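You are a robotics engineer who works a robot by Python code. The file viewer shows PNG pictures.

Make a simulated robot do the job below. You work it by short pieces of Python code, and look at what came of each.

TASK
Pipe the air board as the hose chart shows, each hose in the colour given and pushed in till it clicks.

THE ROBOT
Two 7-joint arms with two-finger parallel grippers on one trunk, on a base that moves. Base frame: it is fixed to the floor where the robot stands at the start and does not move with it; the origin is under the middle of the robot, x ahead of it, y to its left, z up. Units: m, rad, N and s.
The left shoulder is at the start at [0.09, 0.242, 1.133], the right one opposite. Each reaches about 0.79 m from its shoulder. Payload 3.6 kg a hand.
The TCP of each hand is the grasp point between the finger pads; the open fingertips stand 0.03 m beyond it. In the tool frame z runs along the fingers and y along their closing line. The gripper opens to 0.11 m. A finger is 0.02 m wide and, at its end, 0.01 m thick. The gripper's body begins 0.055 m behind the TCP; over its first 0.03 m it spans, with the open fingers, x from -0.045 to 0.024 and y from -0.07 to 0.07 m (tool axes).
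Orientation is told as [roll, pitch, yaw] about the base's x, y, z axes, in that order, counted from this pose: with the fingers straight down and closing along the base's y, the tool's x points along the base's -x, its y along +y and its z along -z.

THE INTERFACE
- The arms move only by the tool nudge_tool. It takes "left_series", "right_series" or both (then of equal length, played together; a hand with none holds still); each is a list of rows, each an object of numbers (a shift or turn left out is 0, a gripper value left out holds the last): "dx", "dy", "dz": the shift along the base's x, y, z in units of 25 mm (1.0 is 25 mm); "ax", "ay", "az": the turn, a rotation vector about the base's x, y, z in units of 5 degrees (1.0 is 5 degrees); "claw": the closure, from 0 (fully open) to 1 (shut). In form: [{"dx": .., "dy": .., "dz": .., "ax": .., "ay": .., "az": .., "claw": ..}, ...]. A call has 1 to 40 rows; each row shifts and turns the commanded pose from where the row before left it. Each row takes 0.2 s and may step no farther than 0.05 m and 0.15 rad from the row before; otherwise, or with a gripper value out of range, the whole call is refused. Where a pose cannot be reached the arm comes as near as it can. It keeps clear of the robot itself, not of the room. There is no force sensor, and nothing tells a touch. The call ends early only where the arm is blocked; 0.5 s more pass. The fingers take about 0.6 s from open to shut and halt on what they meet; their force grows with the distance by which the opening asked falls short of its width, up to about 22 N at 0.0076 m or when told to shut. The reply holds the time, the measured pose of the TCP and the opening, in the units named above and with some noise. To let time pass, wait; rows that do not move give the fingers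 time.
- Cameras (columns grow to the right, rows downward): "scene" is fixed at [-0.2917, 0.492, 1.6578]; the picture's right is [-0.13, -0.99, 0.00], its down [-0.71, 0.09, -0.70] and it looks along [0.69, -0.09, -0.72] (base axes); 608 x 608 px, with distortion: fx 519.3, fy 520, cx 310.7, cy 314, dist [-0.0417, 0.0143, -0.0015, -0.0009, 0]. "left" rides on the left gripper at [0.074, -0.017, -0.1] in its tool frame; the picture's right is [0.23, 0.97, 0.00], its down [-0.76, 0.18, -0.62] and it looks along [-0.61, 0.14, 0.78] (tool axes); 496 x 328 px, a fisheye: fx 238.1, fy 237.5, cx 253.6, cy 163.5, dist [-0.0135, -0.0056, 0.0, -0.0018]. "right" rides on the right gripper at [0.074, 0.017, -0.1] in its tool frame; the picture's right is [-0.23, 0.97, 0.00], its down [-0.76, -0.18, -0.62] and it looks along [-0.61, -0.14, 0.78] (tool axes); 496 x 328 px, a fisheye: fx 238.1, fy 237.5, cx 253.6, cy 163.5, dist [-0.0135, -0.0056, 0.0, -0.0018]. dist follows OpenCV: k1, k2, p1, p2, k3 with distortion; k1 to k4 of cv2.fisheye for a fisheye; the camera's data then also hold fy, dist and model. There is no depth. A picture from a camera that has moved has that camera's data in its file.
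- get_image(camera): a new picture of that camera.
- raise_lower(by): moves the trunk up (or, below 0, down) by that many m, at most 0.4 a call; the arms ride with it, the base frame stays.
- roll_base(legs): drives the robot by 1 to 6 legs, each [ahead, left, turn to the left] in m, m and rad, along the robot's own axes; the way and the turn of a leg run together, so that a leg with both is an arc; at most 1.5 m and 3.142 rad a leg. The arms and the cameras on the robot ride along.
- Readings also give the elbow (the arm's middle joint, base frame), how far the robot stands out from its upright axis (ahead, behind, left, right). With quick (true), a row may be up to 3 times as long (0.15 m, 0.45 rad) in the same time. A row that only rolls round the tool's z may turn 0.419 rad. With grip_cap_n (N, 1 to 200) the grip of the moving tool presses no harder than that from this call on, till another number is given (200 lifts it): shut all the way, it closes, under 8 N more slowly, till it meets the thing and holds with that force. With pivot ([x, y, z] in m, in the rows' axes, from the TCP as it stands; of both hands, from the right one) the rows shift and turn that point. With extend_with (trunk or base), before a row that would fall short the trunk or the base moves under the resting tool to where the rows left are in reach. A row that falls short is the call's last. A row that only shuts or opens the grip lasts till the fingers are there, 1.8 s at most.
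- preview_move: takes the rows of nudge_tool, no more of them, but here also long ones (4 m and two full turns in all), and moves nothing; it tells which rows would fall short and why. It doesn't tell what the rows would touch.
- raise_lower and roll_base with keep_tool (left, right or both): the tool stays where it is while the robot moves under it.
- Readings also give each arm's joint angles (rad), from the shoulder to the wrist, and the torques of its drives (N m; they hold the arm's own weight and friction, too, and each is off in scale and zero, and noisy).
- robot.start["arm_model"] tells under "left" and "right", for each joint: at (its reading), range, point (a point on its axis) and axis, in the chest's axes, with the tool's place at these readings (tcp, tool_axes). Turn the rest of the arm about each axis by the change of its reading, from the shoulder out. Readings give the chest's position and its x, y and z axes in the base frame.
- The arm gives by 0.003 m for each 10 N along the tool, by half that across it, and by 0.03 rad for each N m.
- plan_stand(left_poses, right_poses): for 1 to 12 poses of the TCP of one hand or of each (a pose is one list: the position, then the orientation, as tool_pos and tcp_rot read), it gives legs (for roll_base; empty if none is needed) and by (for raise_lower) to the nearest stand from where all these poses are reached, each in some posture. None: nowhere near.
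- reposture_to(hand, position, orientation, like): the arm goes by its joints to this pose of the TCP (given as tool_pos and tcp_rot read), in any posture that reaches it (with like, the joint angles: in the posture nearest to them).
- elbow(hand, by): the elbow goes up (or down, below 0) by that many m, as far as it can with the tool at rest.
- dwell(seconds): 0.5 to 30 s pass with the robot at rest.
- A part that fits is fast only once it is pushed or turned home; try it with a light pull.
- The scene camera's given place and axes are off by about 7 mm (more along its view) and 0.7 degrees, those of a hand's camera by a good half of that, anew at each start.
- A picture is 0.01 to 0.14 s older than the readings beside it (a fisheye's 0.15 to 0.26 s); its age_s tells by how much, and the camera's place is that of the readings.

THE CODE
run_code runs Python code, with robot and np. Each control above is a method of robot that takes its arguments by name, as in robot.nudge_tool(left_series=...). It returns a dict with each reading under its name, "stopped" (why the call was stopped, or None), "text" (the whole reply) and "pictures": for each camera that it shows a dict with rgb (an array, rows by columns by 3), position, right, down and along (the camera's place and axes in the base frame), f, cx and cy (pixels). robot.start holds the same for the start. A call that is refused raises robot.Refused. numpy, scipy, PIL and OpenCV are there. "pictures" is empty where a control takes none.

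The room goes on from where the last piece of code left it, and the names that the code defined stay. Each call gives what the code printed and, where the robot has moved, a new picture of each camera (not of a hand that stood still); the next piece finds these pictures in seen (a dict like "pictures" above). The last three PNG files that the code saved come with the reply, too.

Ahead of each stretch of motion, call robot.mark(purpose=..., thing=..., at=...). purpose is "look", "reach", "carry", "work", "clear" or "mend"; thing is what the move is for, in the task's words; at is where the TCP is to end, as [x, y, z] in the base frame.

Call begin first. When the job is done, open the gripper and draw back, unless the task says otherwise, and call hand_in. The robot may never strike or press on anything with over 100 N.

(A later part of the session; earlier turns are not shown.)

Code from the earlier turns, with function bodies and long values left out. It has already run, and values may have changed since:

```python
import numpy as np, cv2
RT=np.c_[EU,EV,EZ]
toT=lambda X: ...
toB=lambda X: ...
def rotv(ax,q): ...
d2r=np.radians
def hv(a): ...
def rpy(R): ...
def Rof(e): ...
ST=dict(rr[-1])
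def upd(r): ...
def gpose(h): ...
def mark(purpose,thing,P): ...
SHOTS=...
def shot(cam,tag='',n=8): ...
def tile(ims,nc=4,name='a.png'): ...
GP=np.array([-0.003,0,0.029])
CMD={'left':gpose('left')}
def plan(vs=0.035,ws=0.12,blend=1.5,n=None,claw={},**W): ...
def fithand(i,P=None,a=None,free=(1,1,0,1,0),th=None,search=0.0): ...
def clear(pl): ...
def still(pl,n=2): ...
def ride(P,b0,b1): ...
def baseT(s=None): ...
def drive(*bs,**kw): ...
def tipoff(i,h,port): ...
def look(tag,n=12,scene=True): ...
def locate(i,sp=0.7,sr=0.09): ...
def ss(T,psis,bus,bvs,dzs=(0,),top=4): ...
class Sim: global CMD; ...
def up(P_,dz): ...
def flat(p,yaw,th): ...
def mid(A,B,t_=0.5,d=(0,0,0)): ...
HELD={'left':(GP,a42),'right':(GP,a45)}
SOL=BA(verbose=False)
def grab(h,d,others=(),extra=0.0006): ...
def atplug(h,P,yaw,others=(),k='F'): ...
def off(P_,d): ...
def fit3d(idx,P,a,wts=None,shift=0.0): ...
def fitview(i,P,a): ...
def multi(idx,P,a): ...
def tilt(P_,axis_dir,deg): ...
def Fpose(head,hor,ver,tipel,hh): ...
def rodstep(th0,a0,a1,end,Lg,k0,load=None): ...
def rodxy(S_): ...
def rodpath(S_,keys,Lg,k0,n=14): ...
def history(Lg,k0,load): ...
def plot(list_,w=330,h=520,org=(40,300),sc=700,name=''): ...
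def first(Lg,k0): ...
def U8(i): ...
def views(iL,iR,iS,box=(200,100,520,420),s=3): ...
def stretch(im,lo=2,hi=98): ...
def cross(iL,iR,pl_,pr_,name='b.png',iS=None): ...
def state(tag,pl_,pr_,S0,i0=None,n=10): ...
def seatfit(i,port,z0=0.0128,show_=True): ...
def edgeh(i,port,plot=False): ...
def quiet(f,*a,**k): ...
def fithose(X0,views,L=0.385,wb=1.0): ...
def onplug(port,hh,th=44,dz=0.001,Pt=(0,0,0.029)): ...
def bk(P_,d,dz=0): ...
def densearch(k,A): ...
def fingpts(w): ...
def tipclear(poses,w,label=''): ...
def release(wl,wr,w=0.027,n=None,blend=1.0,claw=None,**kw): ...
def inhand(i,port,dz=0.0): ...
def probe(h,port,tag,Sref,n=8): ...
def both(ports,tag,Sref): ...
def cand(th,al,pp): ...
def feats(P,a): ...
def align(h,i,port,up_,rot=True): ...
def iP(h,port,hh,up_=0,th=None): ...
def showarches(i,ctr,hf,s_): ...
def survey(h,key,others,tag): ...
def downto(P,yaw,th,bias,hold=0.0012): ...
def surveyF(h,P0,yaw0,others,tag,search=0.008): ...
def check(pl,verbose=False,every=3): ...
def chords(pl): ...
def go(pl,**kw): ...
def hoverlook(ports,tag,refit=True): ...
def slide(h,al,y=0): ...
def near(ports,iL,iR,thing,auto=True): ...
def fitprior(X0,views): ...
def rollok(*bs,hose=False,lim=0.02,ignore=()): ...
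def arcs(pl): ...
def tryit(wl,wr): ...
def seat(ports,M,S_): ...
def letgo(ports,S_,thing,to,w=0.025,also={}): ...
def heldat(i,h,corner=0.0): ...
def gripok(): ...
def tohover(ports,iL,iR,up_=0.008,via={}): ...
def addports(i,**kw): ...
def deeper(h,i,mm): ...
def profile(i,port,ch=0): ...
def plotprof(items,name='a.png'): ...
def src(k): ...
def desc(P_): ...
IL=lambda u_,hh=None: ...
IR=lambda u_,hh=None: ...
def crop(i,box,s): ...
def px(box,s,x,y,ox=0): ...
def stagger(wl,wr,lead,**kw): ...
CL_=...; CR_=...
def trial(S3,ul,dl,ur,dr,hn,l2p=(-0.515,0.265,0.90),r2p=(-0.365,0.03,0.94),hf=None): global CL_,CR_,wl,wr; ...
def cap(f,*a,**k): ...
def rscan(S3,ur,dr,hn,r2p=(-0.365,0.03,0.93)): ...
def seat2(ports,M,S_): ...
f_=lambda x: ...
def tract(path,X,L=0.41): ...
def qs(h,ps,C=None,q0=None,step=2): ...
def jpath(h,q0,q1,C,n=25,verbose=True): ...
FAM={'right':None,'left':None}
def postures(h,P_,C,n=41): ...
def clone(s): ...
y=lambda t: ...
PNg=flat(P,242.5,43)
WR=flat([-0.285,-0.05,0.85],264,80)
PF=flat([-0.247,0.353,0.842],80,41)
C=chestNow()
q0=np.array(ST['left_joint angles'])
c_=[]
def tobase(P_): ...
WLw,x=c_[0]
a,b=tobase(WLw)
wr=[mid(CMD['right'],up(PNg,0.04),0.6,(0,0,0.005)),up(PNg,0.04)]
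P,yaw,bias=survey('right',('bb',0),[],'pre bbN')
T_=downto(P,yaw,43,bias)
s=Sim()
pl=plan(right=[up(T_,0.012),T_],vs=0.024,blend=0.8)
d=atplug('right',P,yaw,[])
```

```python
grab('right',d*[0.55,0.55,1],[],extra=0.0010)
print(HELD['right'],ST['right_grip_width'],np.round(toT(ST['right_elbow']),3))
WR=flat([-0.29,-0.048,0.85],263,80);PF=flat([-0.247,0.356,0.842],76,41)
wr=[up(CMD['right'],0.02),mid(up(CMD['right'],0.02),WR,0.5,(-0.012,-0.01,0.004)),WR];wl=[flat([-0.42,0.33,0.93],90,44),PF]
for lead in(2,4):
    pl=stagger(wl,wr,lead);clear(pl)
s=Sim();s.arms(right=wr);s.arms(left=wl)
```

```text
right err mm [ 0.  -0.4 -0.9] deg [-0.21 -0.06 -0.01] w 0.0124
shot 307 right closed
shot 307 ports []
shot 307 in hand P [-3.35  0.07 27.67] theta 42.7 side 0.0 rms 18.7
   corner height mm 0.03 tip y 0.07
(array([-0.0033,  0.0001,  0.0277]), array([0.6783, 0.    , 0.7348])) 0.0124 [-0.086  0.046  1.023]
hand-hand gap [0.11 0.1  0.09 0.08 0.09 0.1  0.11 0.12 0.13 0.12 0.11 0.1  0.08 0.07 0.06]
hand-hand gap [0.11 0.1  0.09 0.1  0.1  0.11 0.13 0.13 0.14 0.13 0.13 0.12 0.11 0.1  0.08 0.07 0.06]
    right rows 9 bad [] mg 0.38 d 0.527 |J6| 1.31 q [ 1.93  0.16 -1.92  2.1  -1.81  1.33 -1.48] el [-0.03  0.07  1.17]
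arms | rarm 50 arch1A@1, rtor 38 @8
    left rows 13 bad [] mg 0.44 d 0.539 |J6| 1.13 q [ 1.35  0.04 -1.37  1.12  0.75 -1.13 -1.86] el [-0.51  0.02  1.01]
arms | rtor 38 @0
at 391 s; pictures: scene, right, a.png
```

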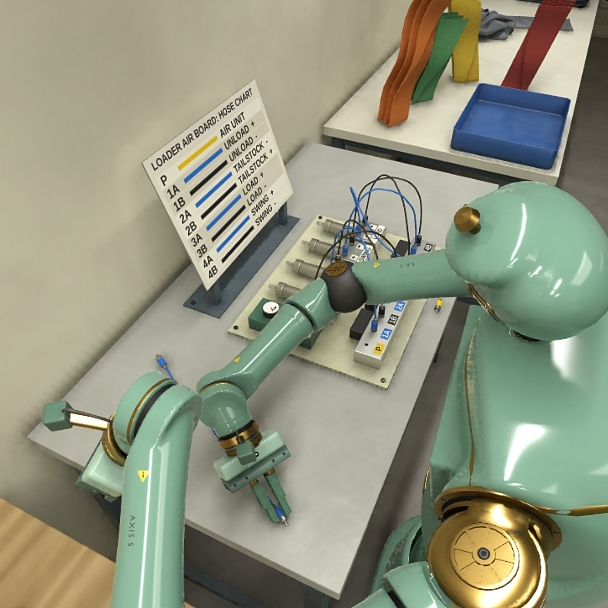

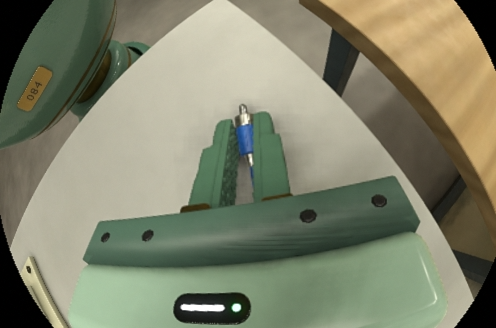

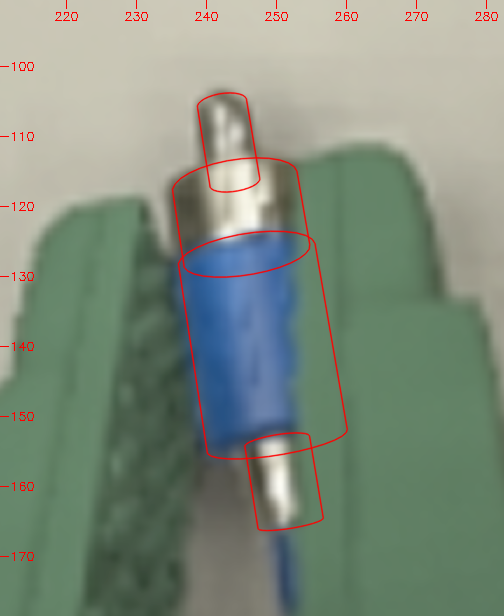

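```python
pl=stagger(wl,wr,2);check(pl)
mark('reach','blue hose for 2A to TAILSTOCK -, its far plug',PF)
go(still(pl,2));print(np.round(toT(ST['right_elbow']),3),np.round(toT(ST['left_elbow']),3))
P,yaw,bias=surveyF('left',np.array([-0.247,0.352,SOL['zp']]),72,[],'F bb',search=0.02)
print(P,yaw,bias)
shot('right','bb lifted');P_,a_,im=fithand(len(SHOTS)-1,*HELD['right'],free=(1,1,0,0,0));print((P_-HELD['right'][0])*1e3);tile([im],1,'b.png')
```

```text
left rows 15 bad [] min margin 0.44 max d 0.539 end q [ 1.35  0.04 -1.37  1.12  0.75 -1.13 -1.86] elbow [-0.51  0.02  1.01]
right rows 15 bad [] min margin 0.38 max d 0.527 end q [ 1.93  0.16 -1.92  2.1  -1.81  1.33 -1.48] elbow [-0.03  0.07  1.17]
left err mm [-1.5  1.9  1.4] deg [ 0.15 -0.07  0.25] w 0.0336
right err mm [ 1.  -0.4 -0.6] deg [ 0.06 -0.23 -0.05] w 0.0124
[-0.022  0.068  1.145] [-0.513  0.014  0.999]
shot 308 left F bb
shot 308 ports ['AIR']
  located 308 [ 0.06 -0.37  0.31  0.03 -0.02 -0.03] rms px 0.02
308 F [-0.2511  0.3524  0.8067] yaw 84.5 rms 8.4 moved [-4.1  0.4  0. ] 
est-cmd [-3.   1.3  1.5]
[-0.2511  0.3524  0.8067] 84.47796697083702 [-0.003   0.0013  0.0015]
shot 309 right bb lifted
shot 309 in hand P [-3.25  0.09 27.77] theta 42.7 side 0.0 rms 11.0
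[0.0957 0.0258 0.1037]
at 394 s; pictures: scene, right, left, a.png, b.png
```

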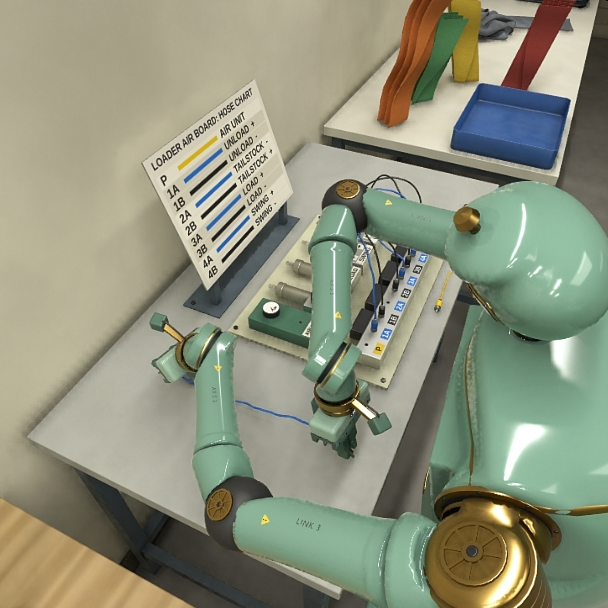

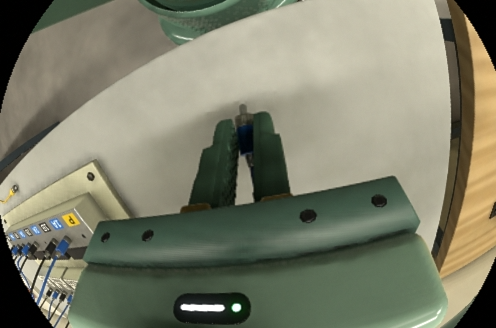

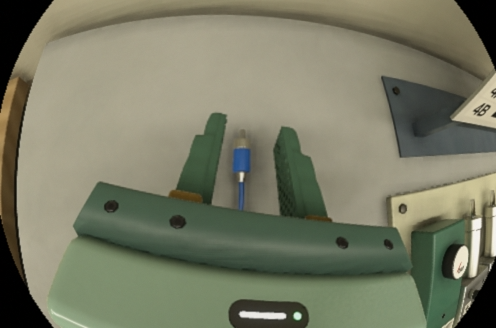

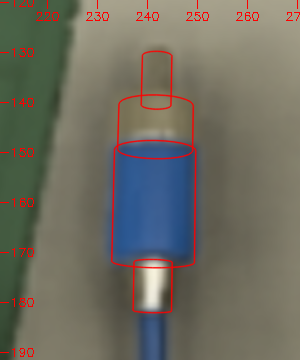

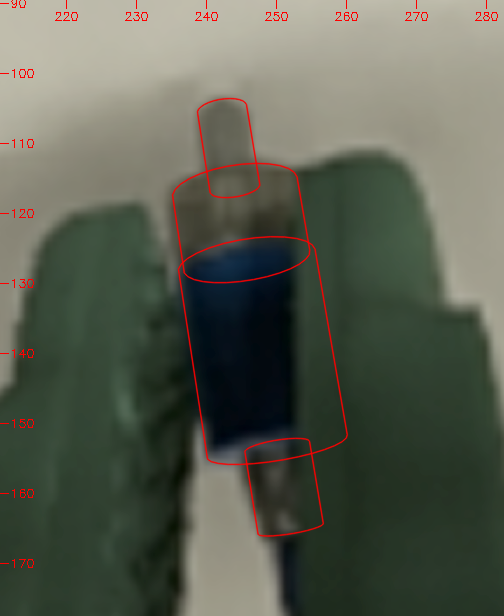

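```python
HELD['right']=(P_*[1,0,1],a_)
T_=downto(P,yaw-0.5,41,bias)
pl=plan(left=[up(T_,0.012),T_],vs=0.024,blend=0.8);check(pl);clear(pl);go(still(pl,2))
d=atplug('left',P,yaw,[]);print(d)
```

```text
left rows 3 bad [] min margin 0.35 max d 0.551 end q [ 1.24 -0.05 -1.28  1.03  0.56 -1.2  -1.74] elbow [-0.49  0.    0.98]
hand-hand gap [0.05 0.03 0.03]
left err mm [-2.4 -0.6 -0.3] deg [-0.08 -0.1  -0.08] w 0.0336
shot 310 left at F
shot 310 ports []
310 tmp [-0.2529  0.3516  0.8067] yaw 84.4 rms 12.7 moved [-1.8 -0.8  0. ] 
  located 310 [ 1.68 -0.52 -0.03  0.02  0.05  0.01] rms px 0.03
310 F [-0.2511  0.3524  0.8067] yaw 84.4 rms 12.7 moved [-0. -0.  0.] 
plug - grasp point mm [-2.   1.8 -0.3] corner height mm 0.82 yaw diff 0.6 est-cmd [-1.  -0.5  0.6]
[-0.002   0.0018 -0.0003]
at 395 s; pictures: scene, left, a.png
```

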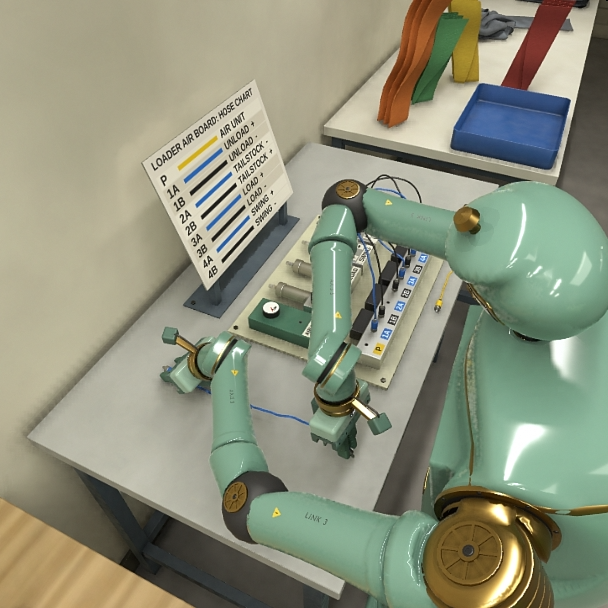

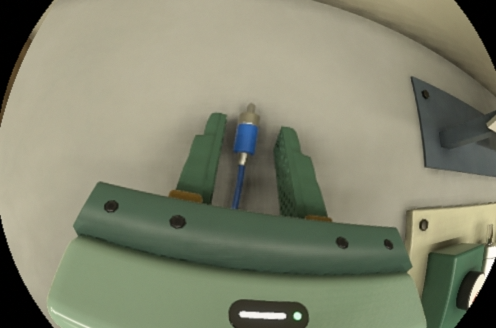

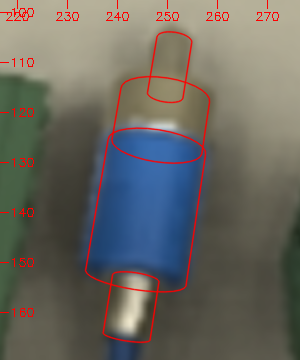

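```python
grab('left',d+hv(84)*0.0005,[],extra=0.0007)
print(HELD, ST['left_grip_width'], ST['right_grip_width'])
ports={'left':'TAIL-','right':'2A'};FAM['right']=lambda q:q[6]<0;FAM['left']=lambda q:q[2]<1.0
for HF,HN in((105,275),(112,278)):
    print(HF,HN);res=ss([('left',IL(-0.008)),('right',IR(-0.008)),('left',IL(0.13)),('right',off(IR(0.17),[0,-0.03,0]))],[25,30,35,40],[-0.26,-0.23,-0.20,-0.17],[-0.36,-0.385,-0.41],top=4)
```

```text
left err mm [-0.7  0.1  0.2] deg [-0.07  0.01  0.11] w 0.0126
shot 311 left closed
shot 311 ports []
shot 311 in hand P [-2.36 -0.06 27.9 ] theta 41.1 side 0.0 rms 11.9
   corner height mm -0.64 tip y -0.06
{'left': (array([-0.0024, -0.0001,  0.0279]), array([0.6577, 0.    , 0.7533])), 'right': (array([-0.0033,  0.    ,  0.0278]), array([0.6783, 0.    , 0.7348]))} 0.0126 0.0124
105 275
  0.55 (-0.23, -0.41, 25.0, 0.0) mg 0.33 d 0.54 el [-0.2   0.12  0.98] arm 0.054 chart hand 0.010 arch2B tor 0.36 | mg 0.28 d 0.48 el [ 0.2  -0.41  1.08] arm 0.075 arch2B hand 0.015 arch2B tor 0.16 | mg 0.22 d 0.53 el [-0.18  0.12  1.27] arm 0.103 chart hand 0.035 arch2B tor 0.36 | mg 0.32 d 0.44 el [ 0.18 -0.44  1.29] arm 0.178 arch2B hand 0.086 arch2B tor 0.14
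  0.52 (-0.2, -0.41, 25.0, 0.0) mg 0.28 d 0.52 el [-0.2   0.12  0.99] arm 0.054 chart hand 0.010 arch2B tor 0.36 | mg 0.21 d 0.47 el [ 0.22 -0.41  1.04] arm 0.075 arch2B hand 0.015 arch2B tor 0.15 | mg 0.21 d 0.51 el [-0.17  0.12  1.28] arm 0.103 chart hand 0.035 arch2B tor 0.35 | mg 0.34 d 0.44 el [ 0.22 -0.43  1.27] arm 0.178 arch2B hand 0.086 arch2B tor 0.12
  0.41 (-0.26, -0.41, 25.0, 0.0) mg 0.39 d 0.55 el [-0.2   0.12  1.  ] arm 0.054 chart hand 0.010 arch2B tor 0.36 | mg 0.29 d 0.49 el [ 0.18 -0.41  1.11] arm 0.075 arch2B hand 0.015 arch2B tor 0.17 | mg 0.19 d 0.54 el [-0.19  0.12  1.25] arm 0.103 chart hand 0.035 arch2B tor 0.36 | mg 0.16 d 0.45 el [ 0.16 -0.45  1.28] arm 0.178 arch2B hand 0.086 arch2B tor 0.16
  0.40 (-0.23, -0.41, 30.0, 0.0) mg 0.36 d 0.55 el [-0.2   0.12  1.  ] arm 0.054 chart hand 0.010 arch2B tor 0.35 | mg 0.38 d 0.46 el [ 0.22 -0.39  1.12] arm 0.075 arch2B hand 0.015 arch2B tor 0.17 | mg 0.16 d 0.54 el [-0.19  0.13  1.25] arm 0.103 chart hand 0.035 arch2B tor 0.35 | mg 0.44 d 0.42 el [ 0.2  -0.43  1.29] arm 0.178 arch2B hand 0.086 arch2B tor 0.15
112 278
  0.59 (-0.26, -0.36, 40.0, 0.0) mg 0.47 d 0.55 el [-0.25  0.15  1.01] arm 0.059 chart hand 0.006 arch2B tor 0.32 | mg 0.32 d 0.39 el [ 0.26 -0.37  1.11] arm 0.073 arch2B hand 0.013 arch2B tor 0.18 | mg 0.24 d 0.54 el [-0.23  0.16  1.05] arm 0.108 chart hand 0.032 arch2B tor 0.32 | mg 0.41 d 0.35 el [ 0.22 -0.42  1.29] arm 0.177 arch2B hand 0.085 arch2B tor 0.15
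  0.56 (-0.26, -0.385, 40.0, 0.0) mg 0.40 d 0.57 el [-0.23  0.13  1.02] arm 0.059 chart hand 0.006 arch2B tor 0.33 | mg 0.38 d 0.41 el [ 0.25 -0.38  1.12] arm 0.073 arch2B hand 0.013 arch2B tor 0.19 | mg 0.23 d 0.56 el [-0.22  0.13  1.07] arm 0.108 chart hand 0.032 arch2B tor 0.33 | mg 0.46 d 0.37 el [ 0.22 -0.42  1.3 ] arm 0.177 arch2B hand 0.085 arch2B tor 0.16
  0.51 (-0.2, -0.385, 25.0, 0.0) mg 0.38 d 0.49 el [-0.23  0.14  0.97] arm 0.059 chart hand 0.006 arch2B tor 0.34 | mg 0.33 d 0.45 el [ 0.24 -0.39  1.08] arm 0.073 arch2B hand 0.013 arch2B tor 0.14 | mg 0.21 d 0.48 el [-0.19  0.13  1.3 ] arm 0.108 chart hand 0.032 arch2B tor 0.34 | mg 0.39 d 0.41 el [ 0.23 -0.43  1.27] arm 0.177 arch2B hand 0.085 arch2B tor 0.11
  0.51 (-0.26, -0.36, 35.0, 0.0) mg 0.48 d 0.53 el [-0.25  0.16  1.  ] arm 0.059 chart hand 0.006 arch2B tor 0.33 | mg 0.41 d 0.41 el [ 0.24 -0.38  1.11] arm 0.073 arch2B hand 0.013 arch2B tor 0.18 | mg 0.20 d 0.52 el [-0.23  0.18  1.05] arm 0.108 chart hand 0.032 arch2B tor 0.33 | mg 0.42 d 0.37 el [ 0.2  -0.43  1.3 ] arm 0.177 arch2B hand 0.085 arch2B tor 0.15
at 396 s; pictures: scene, left, a.png
```

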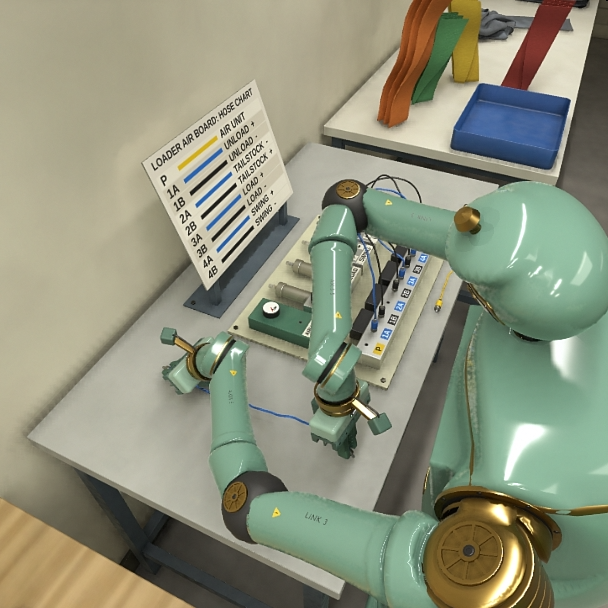

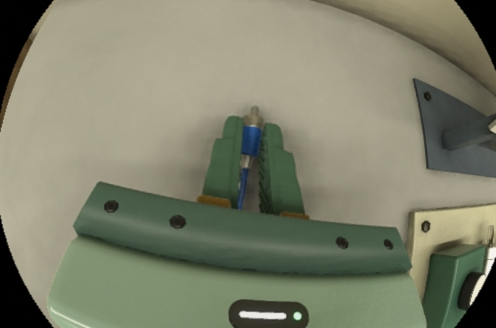

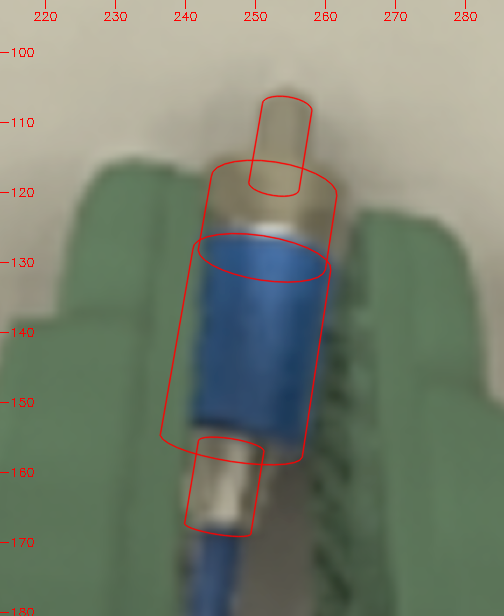

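```python
heldat(311,'left',0.0)
addports(300);locate(300)
tile([showarches(304,(365,265),(70,85),5),showarches(300,(400,200),(96,128),3.3),showarches(309,(60,260),(60,66),6)],3,'a.png')
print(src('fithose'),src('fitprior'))
```

```text
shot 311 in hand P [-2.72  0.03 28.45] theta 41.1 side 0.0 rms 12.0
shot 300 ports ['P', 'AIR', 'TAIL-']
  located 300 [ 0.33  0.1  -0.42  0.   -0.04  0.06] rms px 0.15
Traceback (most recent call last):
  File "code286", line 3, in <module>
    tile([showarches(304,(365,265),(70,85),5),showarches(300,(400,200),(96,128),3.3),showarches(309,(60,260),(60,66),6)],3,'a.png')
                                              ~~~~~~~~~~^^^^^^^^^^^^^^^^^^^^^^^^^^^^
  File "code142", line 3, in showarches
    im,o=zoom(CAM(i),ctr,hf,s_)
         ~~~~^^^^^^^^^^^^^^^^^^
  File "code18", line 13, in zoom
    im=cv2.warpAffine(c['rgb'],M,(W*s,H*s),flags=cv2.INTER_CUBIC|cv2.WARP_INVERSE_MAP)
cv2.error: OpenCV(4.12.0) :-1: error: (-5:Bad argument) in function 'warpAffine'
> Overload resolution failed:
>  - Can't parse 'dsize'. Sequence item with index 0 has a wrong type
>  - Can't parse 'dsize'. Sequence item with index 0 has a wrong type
at 396 s; pictures: none, as the robot has not moved
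```

```python
tile([showarches(304,(365,265),(65,85),5),showarches(300,(400,200),(96,128),3),showarches(309,(60,260),(60,66),5)],3,'a.png')
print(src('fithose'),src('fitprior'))
```

```text
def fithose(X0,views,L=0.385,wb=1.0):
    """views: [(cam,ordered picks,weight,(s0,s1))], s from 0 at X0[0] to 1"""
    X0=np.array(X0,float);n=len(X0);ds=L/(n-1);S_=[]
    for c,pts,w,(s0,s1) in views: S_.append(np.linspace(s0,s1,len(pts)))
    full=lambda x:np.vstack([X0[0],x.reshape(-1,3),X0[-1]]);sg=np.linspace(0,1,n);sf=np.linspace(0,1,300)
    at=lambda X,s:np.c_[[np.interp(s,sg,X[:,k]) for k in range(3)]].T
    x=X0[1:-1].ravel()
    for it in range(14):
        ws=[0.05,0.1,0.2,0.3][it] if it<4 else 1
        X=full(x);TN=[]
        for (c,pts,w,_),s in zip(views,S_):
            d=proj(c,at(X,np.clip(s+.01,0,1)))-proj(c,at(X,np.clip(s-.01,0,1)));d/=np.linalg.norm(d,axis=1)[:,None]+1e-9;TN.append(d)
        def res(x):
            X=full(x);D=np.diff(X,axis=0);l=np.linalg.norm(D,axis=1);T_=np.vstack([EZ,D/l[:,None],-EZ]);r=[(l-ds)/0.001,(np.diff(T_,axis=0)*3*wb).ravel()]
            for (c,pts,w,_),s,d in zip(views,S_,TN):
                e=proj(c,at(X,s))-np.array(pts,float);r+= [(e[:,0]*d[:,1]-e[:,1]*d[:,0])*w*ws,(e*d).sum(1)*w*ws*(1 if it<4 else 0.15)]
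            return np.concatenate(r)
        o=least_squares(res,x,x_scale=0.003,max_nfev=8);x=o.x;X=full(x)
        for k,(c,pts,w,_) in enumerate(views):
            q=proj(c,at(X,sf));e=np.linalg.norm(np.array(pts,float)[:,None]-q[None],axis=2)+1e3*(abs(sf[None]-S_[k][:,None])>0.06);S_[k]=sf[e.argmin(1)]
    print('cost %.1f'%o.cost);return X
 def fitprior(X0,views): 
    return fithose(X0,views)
at 396 s; pictures: a.png
```

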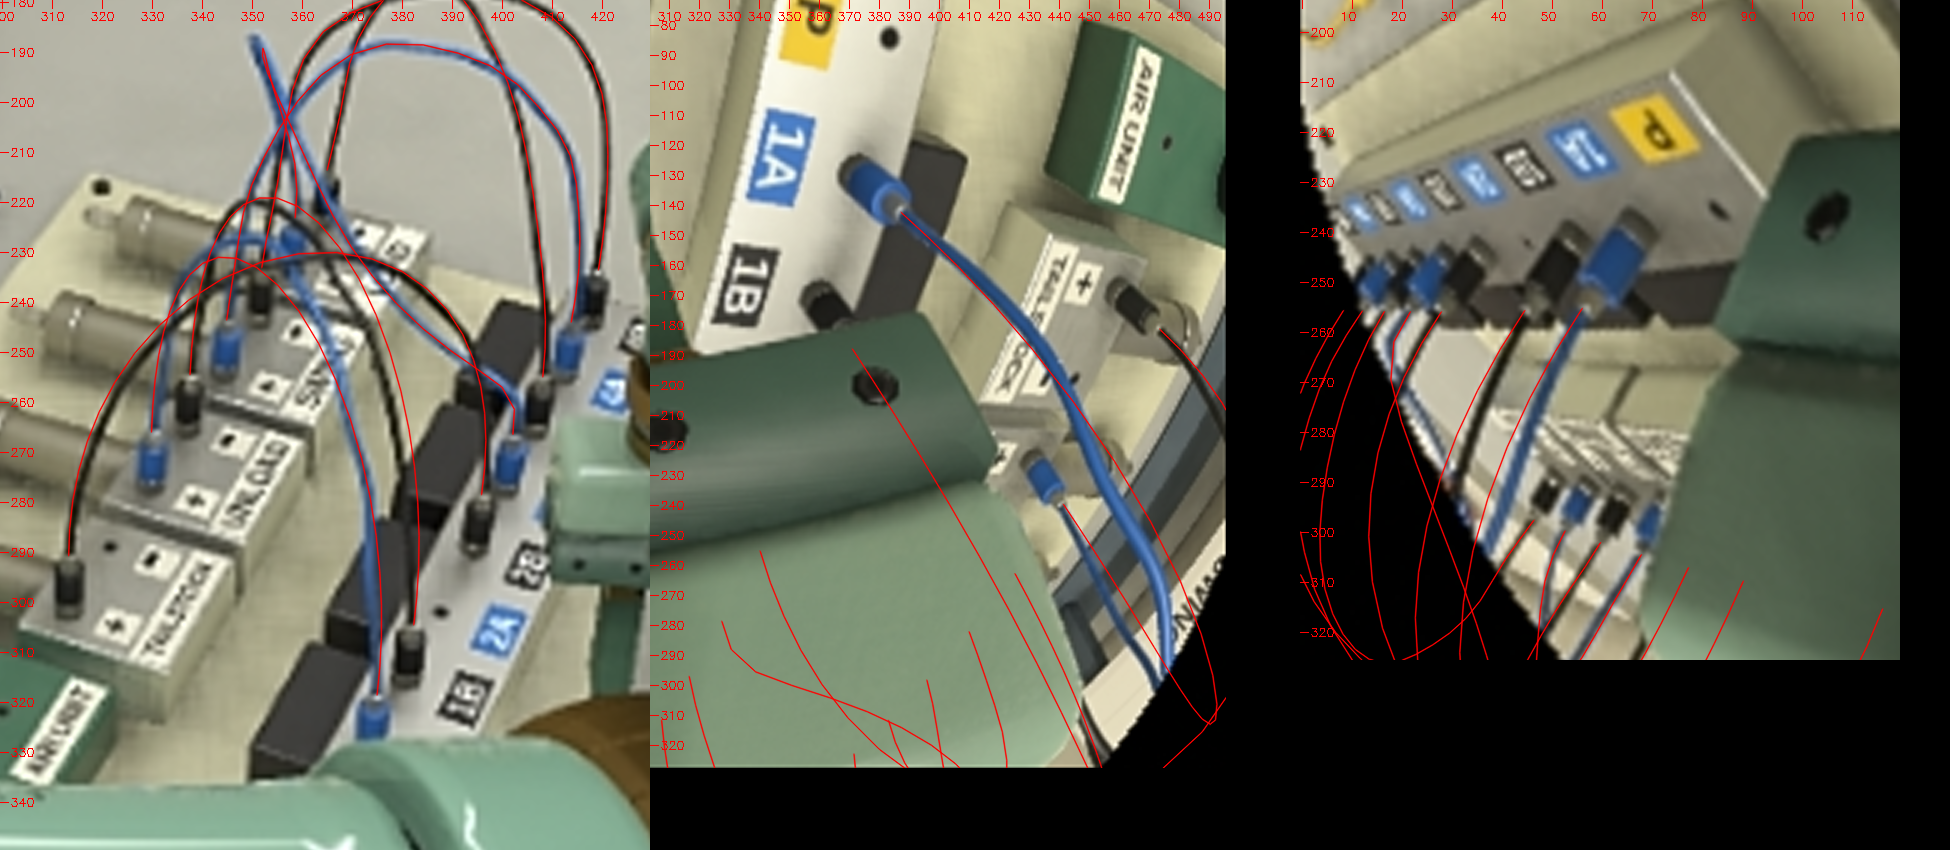

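```python
for h in CMD:
    p,R=gpose(h);CMD[h]=(p.copy(),R.copy())
S2=baseT();HF,HN=110,278
def trial(S3,ul,dl,hf,ur,dr,hn,l2p,r2p):
    global CL_,CR_,wl,wr,dl_,dr_
    CL3=off(IL(ul,hf),dl);CR3=off(IR(ur,hn),dr);CL_=ride(CL3,S3,S2);CR_=ride(CR3,S3,S2);print('---',S3,desc(CL_)[:2],desc(CR_)[:2])
    l1=off(CMD['left'],[0,-0.002,0.02]);r1=off(CMD['right'],[0,0,0.006])
    l2=(np.array(l2p),mid(CMD['left'],CL_,0.62)[1]);r2=(np.array(r2p),mid(CMD['right'],CR_,0.65)[1])
    wl=[l1,l2,CL_];wr=[r1,r2,CR_];s=Sim();s.hose=True;s.arms(left=wl,right=wr);s.roll(S3)
    dl_=[off(IL(0.075,HF+4),[0,0.012,0]),IL(0.026),IL(0.008)];dr_=[off(IR(0.085),[0,-0.012,0]),IR(0.026),IR(0.008)];s.arms(left=dl_,right=dr_);s.arms(left=[IL(-0.009)],right=[IR(-0.009)]);arcs(plan(left=wl,right=wr))
trial(np.array([-0.25,-0.375,38.0]),0.15,(-0.005,0.03,0),128,0.175,(0,-0.03,0),280,(-0.43,0.30,0.93),(-0.355,0.025,0.945))
trial(np.array([-0.235,-0.385,34.0]),0.15,(-0.005,0.03,0),128,0.175,(0,-0.03,0),280,(-0.44,0.30,0.93),(-0.365,0.025,0.945))
```

```text
--- [-0.25  -0.375 38.   ] (array([-0.549,  0.224,  1.016]), 'head 3 el -49') (array([-0.362,  0.126,  1.04 ]), 'head 155 el -47')
    left rows 21 bad [] mg 0.31 d 0.548 |J6| 1.23 q [ 1.43  0.77 -0.77  1.25  2.56 -2.13 -0.35] el [-0.73 -0.05  1.07]
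    right rows 21 bad [] mg 0.31 d 0.369 |J6| 0.80 q [ 2.23  0.43 -1.83  2.02 -1.86  0.8  -2.69] el [0.06 0.03 1.25]
arms | lhand 43 woodstuff@18, larm 6 woodstuff@20, rtor 27 @5, L-R 54 @0, hose 13 table@0, slack 165 @0
roll | larm 45 woodstuff@0, rhand 35 arch1A@5, hose 59 arch1A@6, slack 183 @0
    left rows 7 bad [] mg 0.31 d 0.547 |J6| 2.18 q [ 1.22  0.59 -0.73  1.06  2.43 -2.2  -0.75] el [-0.23  0.14  1.01]
    right rows 7 bad [] mg 0.35 d 0.400 |J6| 0.74 q [ 1.8   0.31 -1.92  1.89 -2.46  0.77 -2.43] el [ 0.25 -0.37  1.13]
arms | lhand 10 arch2B@6, rhand 16 arch2B@6, hose 16 arch1A@6, slack 186 @0
    left rows 1 bad [] mg 0.47 d 0.550 |J6| 2.17 q [ 1.19  0.58 -0.73  1.04  2.39 -2.17 -0.81] el [-0.23  0.14  1.  ]
    right rows 1 bad [] mg 0.36 d 0.404 |J6| 0.77 q [ 1.75  0.31 -1.92  1.87 -2.5   0.77 -2.43] el [ 0.25 -0.37  1.11]
arms | lhand 10 arch2B@0, larm 56 chart@0, rhand 14 arch2B@0, hose 6 arch1A@0, slack 215 @0
8/46:367(-4) 5/47:359(-13) 4/49:349(-23) 7/51:339(-30) 11/54:329(-36) 16/56:320(-41) 20/58:311(-45) 25/61:303(-48) 30/63:295(-49) 35/65:288(-50) 40/68:281(-50) 45/70:275(-48) 50/73:268(-48) 55/75:255(-52) 59/79:241(-58) 64/82:228(-61) 68/86:219(-61) 73/89:212(-56) 78/93:210(-47) 81/96:212(-38) 83/97:213(-32)
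--- [-0.235 -0.385 34.   ] (array([-0.604,  0.195,  1.016]), 'head 7 el -49') (array([-0.411,  0.111,  1.04 ]), 'head 159 el -47')
    left rows 21 bad [] mg 0.26 d 0.548 |J6| 1.23 q [ 1.35  0.92 -0.68  1.33  2.61 -2.15 -0.33] el [-0.76 -0.09  1.07]
    right rows 21 bad [] mg 0.31 d 0.390 |J6| 0.75 q [ 2.24  0.28 -1.83  1.93 -1.81  0.75 -2.69] el [0.01 0.04 1.26]
arms | lhand 26 woodstuff@20, larm 23 woodstuff@17, rtor 28 @5, L-R 54 @0, hose 13 table@0, slack 165 @0
roll | lhand 46 woodstuff@0, larm 7 woodstuff@0, rhand 39 arch1A@5, hose 57 arch1A@6, slack 183 @0
    left rows 7 bad [] mg 0.26 d 0.532 |J6| 2.20 q [ 1.1   0.72 -0.6   1.18  2.47 -2.25 -0.71] el [-0.23  0.14  1.  ]
    right rows 7 bad [] mg 0.35 d 0.421 |J6| 0.64 q [ 1.88  0.13 -2.01  1.79 -2.39  0.66 -2.32] el [ 0.24 -0.37  1.15]
arms | lhand 10 arch2B@6, rhand 16 arch2B@6, hose 16 arch1A@6, slack 186 @0
    left rows 1 bad [] mg 0.43 d 0.535 |J6| 2.22 q [ 1.08  0.71 -0.6   1.15  2.43 -2.22 -0.76] el [-0.23  0.14  0.99]
    right rows 1 bad [] mg 0.42 d 0.426 |J6| 0.66 q [ 1.83  0.13 -2.01  1.77 -2.44  0.66 -2.33] el [ 0.24 -0.37  1.14]
arms | lhand 10 arch2B@0, larm 56 chart@0, rhand 14 arch2B@0, hose 6 arch1A@0, slack 215 @0
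8/46:367(-4) 5/47:359(-13) 5/49:348(-23) 7/51:338(-30) 11/54:329(-36) 16/56:320(-41) 20/58:311(-45) 25/61:303(-48) 30/63:295(-49) 35/65:288(-50) 40/68:281(-50) 45/70:275(-49) 50/72:267(-49) 55/75:254(-54) 59/78:238(-61) 63/82:225(-65) 68/86:215(-64) 73/90:210(-59) 78/93:209(-49) 81/96:211(-38) 83/97:213(-32)
at 396 s; pictures: none, as the robot has not moved
```

```python
trial(np.array([-0.235,-0.36,41.0]),0.17,(0.01,0.005,0),128,0.175,(0,-0.025,0),280,(-0.405,0.30,0.935),(-0.345,0.02,0.945))
trial(np.array([-0.22,-0.365,39.0]),0.175,(0.02,0.0,0),130,0.175,(0.01,-0.03,0),280,(-0.41,0.30,0.94),(-0.345,0.02,0.945))
```

```text
--- [-0.235 -0.36  41.   ] (array([-0.487,  0.213,  1.036]), 'head 0 el -49') (array([-0.338,  0.113,  1.04 ]), 'head 152 el -47')
    left rows 21 bad [] mg 0.32 d 0.548 |J6| 1.23 q [ 1.47  0.71 -0.81  1.37  2.54 -2.07 -0.25] el [-0.71 -0.04  1.07]
    right rows 21 bad [] mg 0.27 d 0.347 |J6| 0.85 q [ 2.25  0.5  -1.83  2.13 -1.96  0.85 -2.57] el [0.08 0.02 1.26]
arms | larm 50 woodstuff@20, rtor 24 @6, L-R 54 @0, hose 13 table@0, slack 164 @0
roll | lhand 55 arch2B@7, rhand 35 arch1A@5, slack 201 @0
    left rows 7 bad [] mg 0.31 d 0.538 |J6| 2.08 q [ 1.21  0.57 -0.77  1.13  2.43 -2.17 -0.73] el [-0.24  0.16  1.  ]
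    right rows 7 bad [] mg 0.27 d 0.369 |J6| 0.80 q [ 1.83  0.38 -1.96  2.02 -2.59  0.82 -2.28] el [ 0.28 -0.35  1.14]
arms | lhand 10 arch2B@6, rhand 16 arch2B@6, hose 16 arch1A@6, slack 201 @0
    left rows 1 bad [] mg 0.47 d 0.541 |J6| 2.14 q [ 1.19  0.56 -0.77  1.11  2.39 -2.14 -0.78] el [-0.24  0.15  0.99]
    right rows 1 bad [] mg 0.22 d 0.373 |J6| 0.83 q [ 1.78  0.38 -1.96  2.   -2.64  0.83 -2.28] el [ 0.28 -0.35  1.12]
arms | lhand 10 arch2B@0, larm 56 chart@0, rhand 14 arch2B@0, hose 6 arch1A@0, slack 215 @0
8/46:367(-4) 5/47:359(-13) 4/49:349(-22) 7/51:340(-29) 12/53:330(-34) 16/56:321(-39) 21/58:313(-42) 26/60:305(-45) 31/62:297(-47) 36/65:290(-47) 41/67:283(-47) 47/69:277(-46) 52/71:268(-47) 57/74:254(-53) 62/76:236(-62) 67/79:219(-69) 72/82:205(-74) 77/85:193(-75) 82/88:185(-73) 86/91:181(-68) 88/92:181(-65)
--- [-0.22  -0.365 39.   ] (array([-0.509,  0.201,  1.041]), 'head 4 el -49') (array([-0.357,  0.106,  1.04 ]), 'head 154 el -47')
    left rows 21 bad [] mg 0.31 d 0.548 |J6| 1.23 q [ 1.46  0.81 -0.81  1.45  2.55 -2.01 -0.22] el [-0.74 -0.06  1.08]
    right rows 21 bad [] mg 0.27 d 0.349 |J6| 0.82 q [ 2.26  0.44 -1.83  2.1  -1.94  0.82 -2.57] el [0.06 0.03 1.26]
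arms | larm 48 woodstuff@20, rtor 25 @6, L-R 54 @0, hose 13 table@0, slack 165 @0
roll | lhand 55 arch2B@7, rhand 35 arch1A@5, hose 58 arch1A@5, slack 201 @0
    left rows 7 bad [] mg 0.29 d 0.525 |J6| 2.06 q [ 1.15  0.67 -0.73  1.22  2.46 -2.17 -0.72] el [-0.24  0.16  1.  ]
    right rows 7 bad [] mg 0.27 d 0.377 |J6| 0.77 q [ 1.88  0.27 -2.01  1.99 -2.59  0.79 -2.19] el [ 0.28 -0.35  1.15]
arms | lhand 10 arch2B@6, rhand 16 arch2B@6, hose 16 arch1A@6, slack 201 @0
    left rows 1 bad [] mg 0.44 d 0.528 |J6| 2.14 q [ 1.13  0.66 -0.73  1.2   2.42 -2.14 -0.77] el [-0.24  0.16  0.99]
    right rows 1 bad [] mg 0.22 d 0.382 |J6| 0.80 q [ 1.82  0.27 -2.01  1.96 -2.64  0.8  -2.2 ] el [ 0.28 -0.35  1.13]
arms | lhand 10 arch2B@0, larm 56 chart@0, rhand 14 arch2B@0, hose 6 arch1A@0, slack 215 @0
8/46:367(-4) 5/47:359(-13) 4/49:349(-22) 8/51:340(-29) 12/53:330(-34) 17/55:321(-39) 22/57:313(-43) 26/60:305(-45) 32/62:297(-47) 37/64:290(-48) 42/66:283(-47) 47/68:277(-46) 53/70:269(-46) 58/73:254(-53) 63/75:236(-62) 68/78:219(-70) 73/81:205(-75) 78/84:193(-76) 84/87:185(-73) 88/89:181(-68) 90/90:180(-65)
at 396 s; pictures: none, as the robot has not moved
```

```python
S3=np.array([-0.248,-0.377,38.0])
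trial(S3,0.17,(0.015,0.003,0),128,0.175,(0.005,-0.04,0),280,(-0.42,0.305,0.94),(-0.36,0.03,0.945))
pl=plan(left=wl,right=wr);check(pl);clear(pl)
```

```text
--- [-0.248 -0.377 38.   ] (array([-0.518,  0.224,  1.036]), 'head 3 el -49') (array([-0.354,  0.124,  1.04 ]), 'head 155 el -47')
    left rows 21 bad [] mg 0.32 d 0.548 |J6| 1.23 q [ 1.47  0.73 -0.77  1.3   2.54 -2.12 -0.26] el [-0.72 -0.04  1.08]
    right rows 21 bad [] mg 0.33 d 0.363 |J6| 0.76 q [ 2.27  0.44 -1.88  2.04 -1.84  0.76 -2.67] el [0.06 0.02 1.26]
arms | larm 23 woodstuff@20, rtor 29 @5, L-R 54 @0, hose 13 table@0, slack 165 @0
roll | lhand 54 arch2B@7, rhand 36 arch1A@5, hose 59 arch1A@5, slack 194 @0
    left rows 7 bad [] mg 0.32 d 0.548 |J6| 2.13 q [ 1.2   0.58 -0.68  1.06  2.42 -2.24 -0.73] el [-0.23  0.14  1.  ]
    right rows 7 bad [] mg 0.36 d 0.401 |J6| 0.73 q [ 1.8   0.3  -1.92  1.88 -2.46  0.77 -2.42] el [ 0.26 -0.37  1.13]
arms | lhand 10 arch2B@6, rhand 16 arch2B@6, hose 16 arch1A@6, slack 195 @0
    left rows 1 bad [] mg 0.48 d 0.551 |J6| 2.21 q [ 1.18  0.57 -0.68  1.03  2.38 -2.21 -0.79] el [-0.23  0.14  1.  ]
    right rows 1 bad [] mg 0.36 d 0.406 |J6| 0.77 q [ 1.75  0.3  -1.92  1.86 -2.5   0.77 -2.42] el [ 0.25 -0.37  1.11]
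arms | lhand 10 arch2B@0, larm 56 chart@0, rhand 14 arch2B@0, hose 6 arch1A@0, slack 215 @0
8/46:367(-4) 5/47:359(-13) 5/49:348(-23) 8/51:338(-30) 12/53:329(-36) 17/55:319(-41) 22/57:310(-45) 27/60:302(-48) 32/62:294(-50) 37/64:286(-51) 42/66:279(-51) 47/68:272(-51) 53/70:264(-51) 58/73:250(-57) 63/75:234(-64) 67/78:219(-70) 72/82:207(-72) 77/85:199(-70) 82/88:194(-64) 87/90:193(-56) 89/91:194(-52)
left rows 21 bad [] min margin 0.32 max d 0.548 end q [ 1.47  0.73 -0.77  1.3   2.54 -2.12 -0.26] elbow [-0.72 -0.04  1.08]
right rows 21 bad [] min margin 0.33 max d 0.363 end q [ 2.27  0.44 -1.88  2.04 -1.84  0.76 -2.67] elbow [0.06 0.02 1.26]
hand-hand gap [0.04 0.04 0.05 0.06 0.07 0.08 0.09 0.1  0.11 0.12 0.13 0.14 0.16 0.17 0.19 0.18 0.18 0.17 0.17 0.16 0.16]
at 396 s; pictures: scene
```

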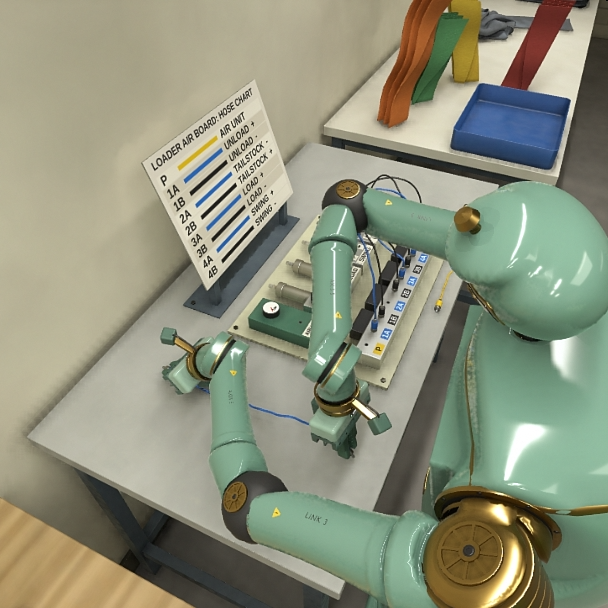

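```python
wl[1]=(np.array([-0.44,0.29,0.96]),mid(CMD['left'],CL_,0.72)[1]);wr[1]=(np.array([-0.365,0.04,0.96]),mid(CMD['right'],CR_,0.74)[1])
txt=cap(lambda:tryit(wl,wr));print(txt);pl=plan(left=wl,right=wr);check(pl)
vals=[int(w.split()[1]) for w in txt.split('arms |')[1].splitlines()[0].split(',') if not w.strip().startswith(('slack','hose'))];assert min(vals)>=20,vals
mark('carry','blue hose to 2A and TAILSTOCK -',IL(0.008))
go(pl);gripok();rollok(S3,hose=True);drive(S3);gripok()
iL,iR,iS=look('bb arrive')
ims=[]
for h,i in(('left',iL),('right',iR)):
    addports(i);locate(i);print(h,np.round(tipoff(i,h,ports[h])*1e3,1));P_,a_,im=fithand(i,*HELD[h],free=(1,0,0,0,0));ims.append(im);print('   slid mm %.2f'%((P_-HELD[h][0])@a_*1e3))
print(baseT());tile(ims,2)
```

```text
left rows 21 bad [] mg 0.32 d 0.548 |J6| 1.23 q [ 1.47  0.73 -0.77  1.3   2.54 -2.12 -0.26] el [-0.72 -0.04  1.08]
    right rows 21 bad [] mg 0.32 d 0.363 |J6| 0.76 q [ 2.27  0.44 -1.88  2.04 -1.84  0.76 -2.67] el [0.06 0.02 1.26]
arms | larm 23 woodstuff@20, rtor 28 @5, L-R 54 @0, hose 13 table@0, slack 165 @0
8/46:367(-4) 5/47:358(-14) 5/49:348(-23) 8/51:337(-31) 12/53:327(-38) 17/55:317(-43) 22/58:308(-47) 27/60:298(-51) 32/62:290(-54) 37/64:282(-55) 42/66:274(-56) 47/69:267(-56) 53/71:260(-55) 58/73:254(-53) 63/75:245(-53) 68/78:230(-59) 73/81:214(-65) 78/84:202(-67) 83/88:195(-63) 87/90:193(-56) 89/91:194(-52)
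   every row is in reach

left rows 21 bad [] min margin 0.32 max d 0.548 end q [ 1.47  0.73 -0.77  1.3   2.54 -2.12 -0.26] elbow [-0.72 -0.04  1.08]
right rows 21 bad [] min margin 0.32 max d 0.363 end q [ 2.27  0.44 -1.88  2.04 -1.84  0.76 -2.67] elbow [0.06 0.02 1.26]
left err mm [ 0.9  1.5 -0.7] deg [-0.05  0.1  -0.17] w 0.0126
right err mm [-0.7 -0.6 -0.5] deg [0.08 0.38 0.06] w 0.0124
w [0.0126, 0.0124]
roll | lhand 54 arch2B@7, rhand 36 arch1A@5, hose 59 arch1A@5, slack 194 @0
[[-0.018882382920584792, -0.02984806318314596, -0.9639158746683685]]
left G [0.0889 0.1508 1.0343] z [ 0.393 -0.525 -0.755] x [-0.453  0.604 -0.656] w 0.0126 q [ 1.42  0.68 -0.66  1.29  2.52 -2.22 -0.19] el [-0.23  0.16  1.06]
right G [ 0.0939 -0.0413  1.039 ] z [-0.108  0.667 -0.737] x [ 0.115 -0.728 -0.676] w 0.0124 q [ 2.15  0.47 -1.74  2.05 -1.93  0.91 -2.73] el [ 0.26 -0.44  1.23]
base [-0.2495 -0.3789 37.0588] chest [-0.192 -0.332  1.133] t 404.6
w [0.0126, 0.0124]
shot 312 left bb arrive
shot 313 right bb arrive
shot 314 scene bb arrive
shot 312 ports []
left [ 24.1  -2.6 169.1]
shot 312 in hand P [-2.08  0.03 29.19] theta 41.1 side 0.0 rms 15.4
   slid mm 0.98
shot 313 ports ['AIR', 'TAIL-']
  located 313 [ 0.16  0.25 -0.12 -0.02  0.04 -0.01] rms px 0.07
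right [  8.4 -45.7 174. ]
shot 313 in hand P [-2.76  0.   28.3 ] theta 42.7 side 0.0 rms 17.4
   slid mm 0.72
[-0.2495 -0.3789 37.0588]
at 405 s; pictures: scene, right, left, a.png
```

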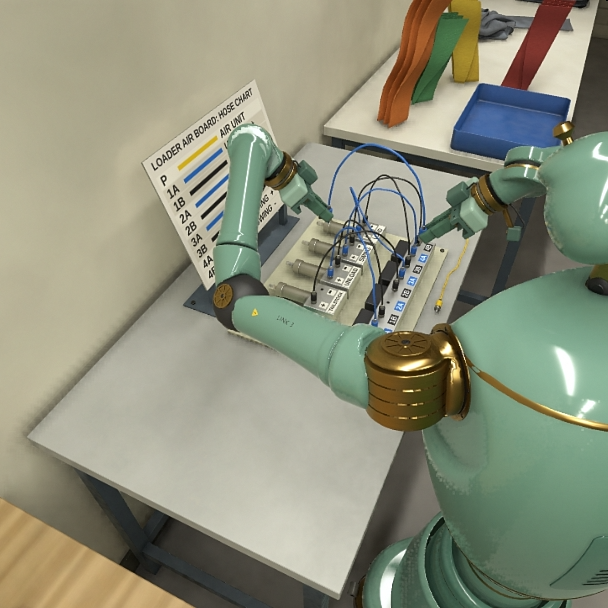

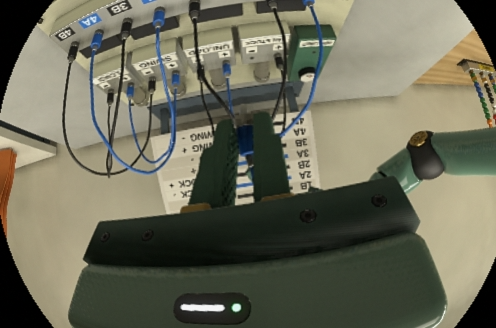

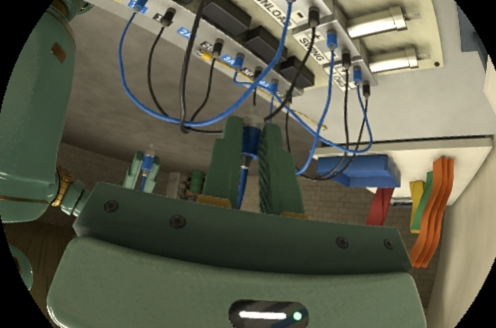

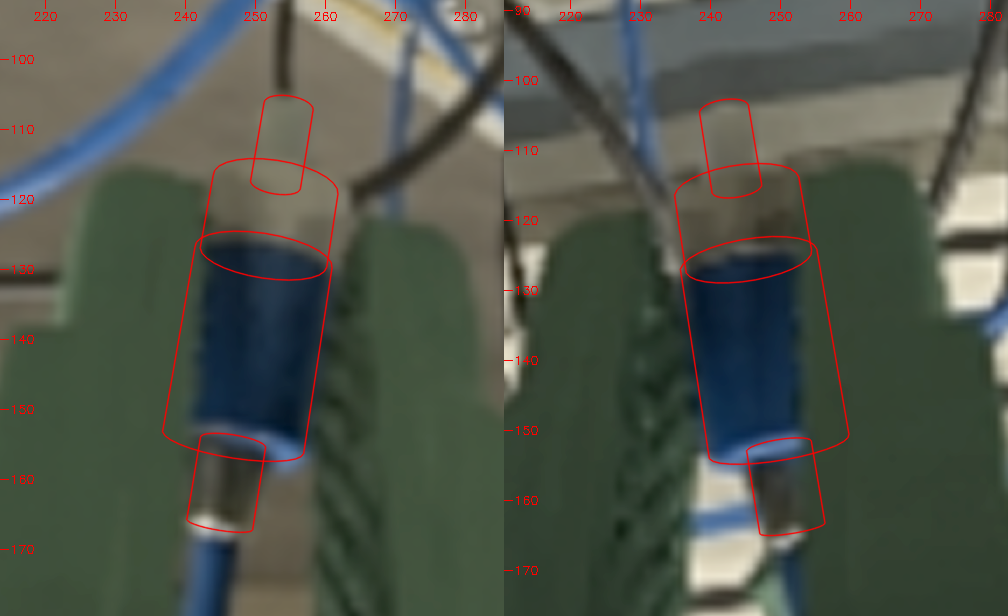

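```python
slide('left',0.85);slide('right',0.55)
def aligned(h,i,port,up_,hh):
    T=quiet(align,h,i,port,up_,True);z=T[1][:,2];cur=(np.degrees(np.arctan2(z[1],z[0]))+180)%360;D=rotv([0,0,1],d2r(hh-cur));r=HELD[h][0]+HELD[h][1]*0.0212-GP
    return (T[0]+T[1]@r-D@T[1]@r,D@T[1])
AL=lambda u_,hh:aligned('left',iL,'TAIL-',u_,hh);AR=lambda u_,hh:aligned('right',iR,'2A',u_,hh)
W={'left':[off(AL(0.125,118),[0.004,0.014,0]),off(AL(0.07,111),[0,0.01,0]),AL(0.026,110),AL(0.008,110)],'right':[off(AR(0.085,278),[0,-0.014,0]),AR(0.026,278),AR(0.008,278)]}
s=Sim();s.hose=True;s.arms(**W);pl=plan(vs=0.024,blend=0.8,**W);check(pl)
for h in CMD: tipclear(pl[1][h],0.013,h)
print([desc(pl[1][h][-1]) for h in CMD])
```

```text
left rows 7 bad [] mg 0.27 d 0.544 |J6| 2.26 q [ 1.13  0.55 -0.51  1.09  2.39 -2.38 -0.63] el [-0.22  0.13  0.99]
    right rows 7 bad [] mg 0.31 d 0.406 |J6| 0.75 q [ 1.81  0.28 -1.92  1.86 -2.42  0.76 -2.45] el [ 0.25 -0.38  1.13]
arms | lhand 9 arch2B@6, rhand 15 arch2B@6, hose 16 arch1B@6, slack 194 @0
left rows 9 bad [] min margin 0.27 max d 0.544 end q [ 1.13  0.55 -0.51  1.09  2.39 -2.38 -0.63] elbow [-0.22  0.13  0.99]
right rows 9 bad [] min margin 0.30 max d 0.406 end q [ 1.77  0.29 -1.88  1.86 -2.43  0.8  -2.5 ] elbow [ 0.25 -0.38  1.12]
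left fingers: 1A 25@8, 2B 19@8, cyl 22@8
right fingers: 1B 24@8, 2B 21@8, manif 21@8
[(array([0.063, 0.153, 0.875]), 'head 290 el -49', 'y', array([0.94, 0.34, 0.  ])), (array([0.086, 0.004, 0.874]), 'head 98 el -48', 'y', array([-0.99, -0.14, -0.  ]))]
at 405 s; pictures: scene
```

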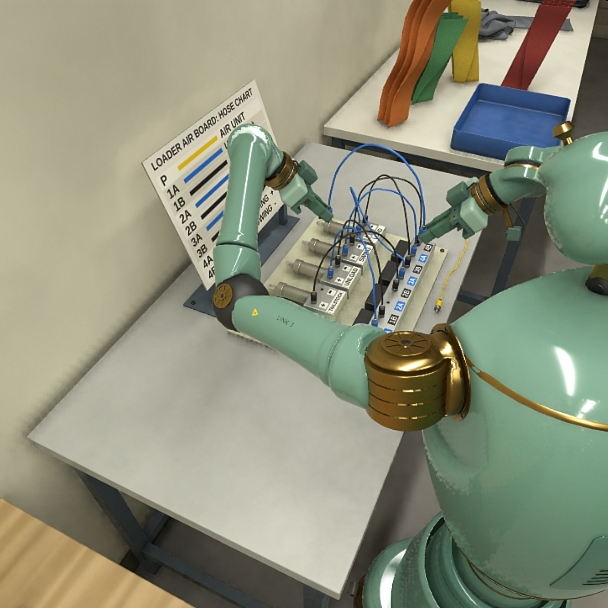

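```python
go(still(pl,3));gripok()
iL,iR,iS=hoverlook(ports,'bb hover')
for h,i in(('left',iL),('right',iR)): print(h,np.round(tipoff(i,h,ports[h])*1e3,2))
```

```text
left err mm [ 1.  -0.5 -1.7] deg [ 0.14 -0.25  0.12] w 0.0126
right err mm [ 0.8 -1.5  0.9] deg [0.52 0.04 0.19] w 0.0124
w [0.0126, 0.0124]
shot 315 left bb hover
shot 316 right bb hover
shot 317 scene bb hover
shot 315 ports ['P', 'AIR', 'TAIL-']
  located 315 [ 1.34 -0.05 -0.99 -0.11 -0.01 -0.  ] rms px 0.09
shot 315 in hand P [-1.96  0.03 29.33] theta 41.1 side 0.0 rms 20.9
   slid mm 0.31
left TAIL- tip-port mm [0.02 0.62 7.13] axis lean deg [ 0.4 -0. ]
shot 316 ports ['P', '2A']
  located 316 [-0.22 -0.38  1.02  0.   -0.04 -0.02] rms px 0.03
shot 316 in hand P [-3.15  0.   27.88] theta 42.7 side 0.0 rms 17.1
   slid mm -0.40
right 2A tip-port mm [ 1.64 -0.23  8.07] axis lean deg [0.1 0.1]
left [0.02 0.62 7.13]
right [ 1.64 -0.23  8.07]
at 408 s; pictures: scene, right, left, a.png, b.png
```

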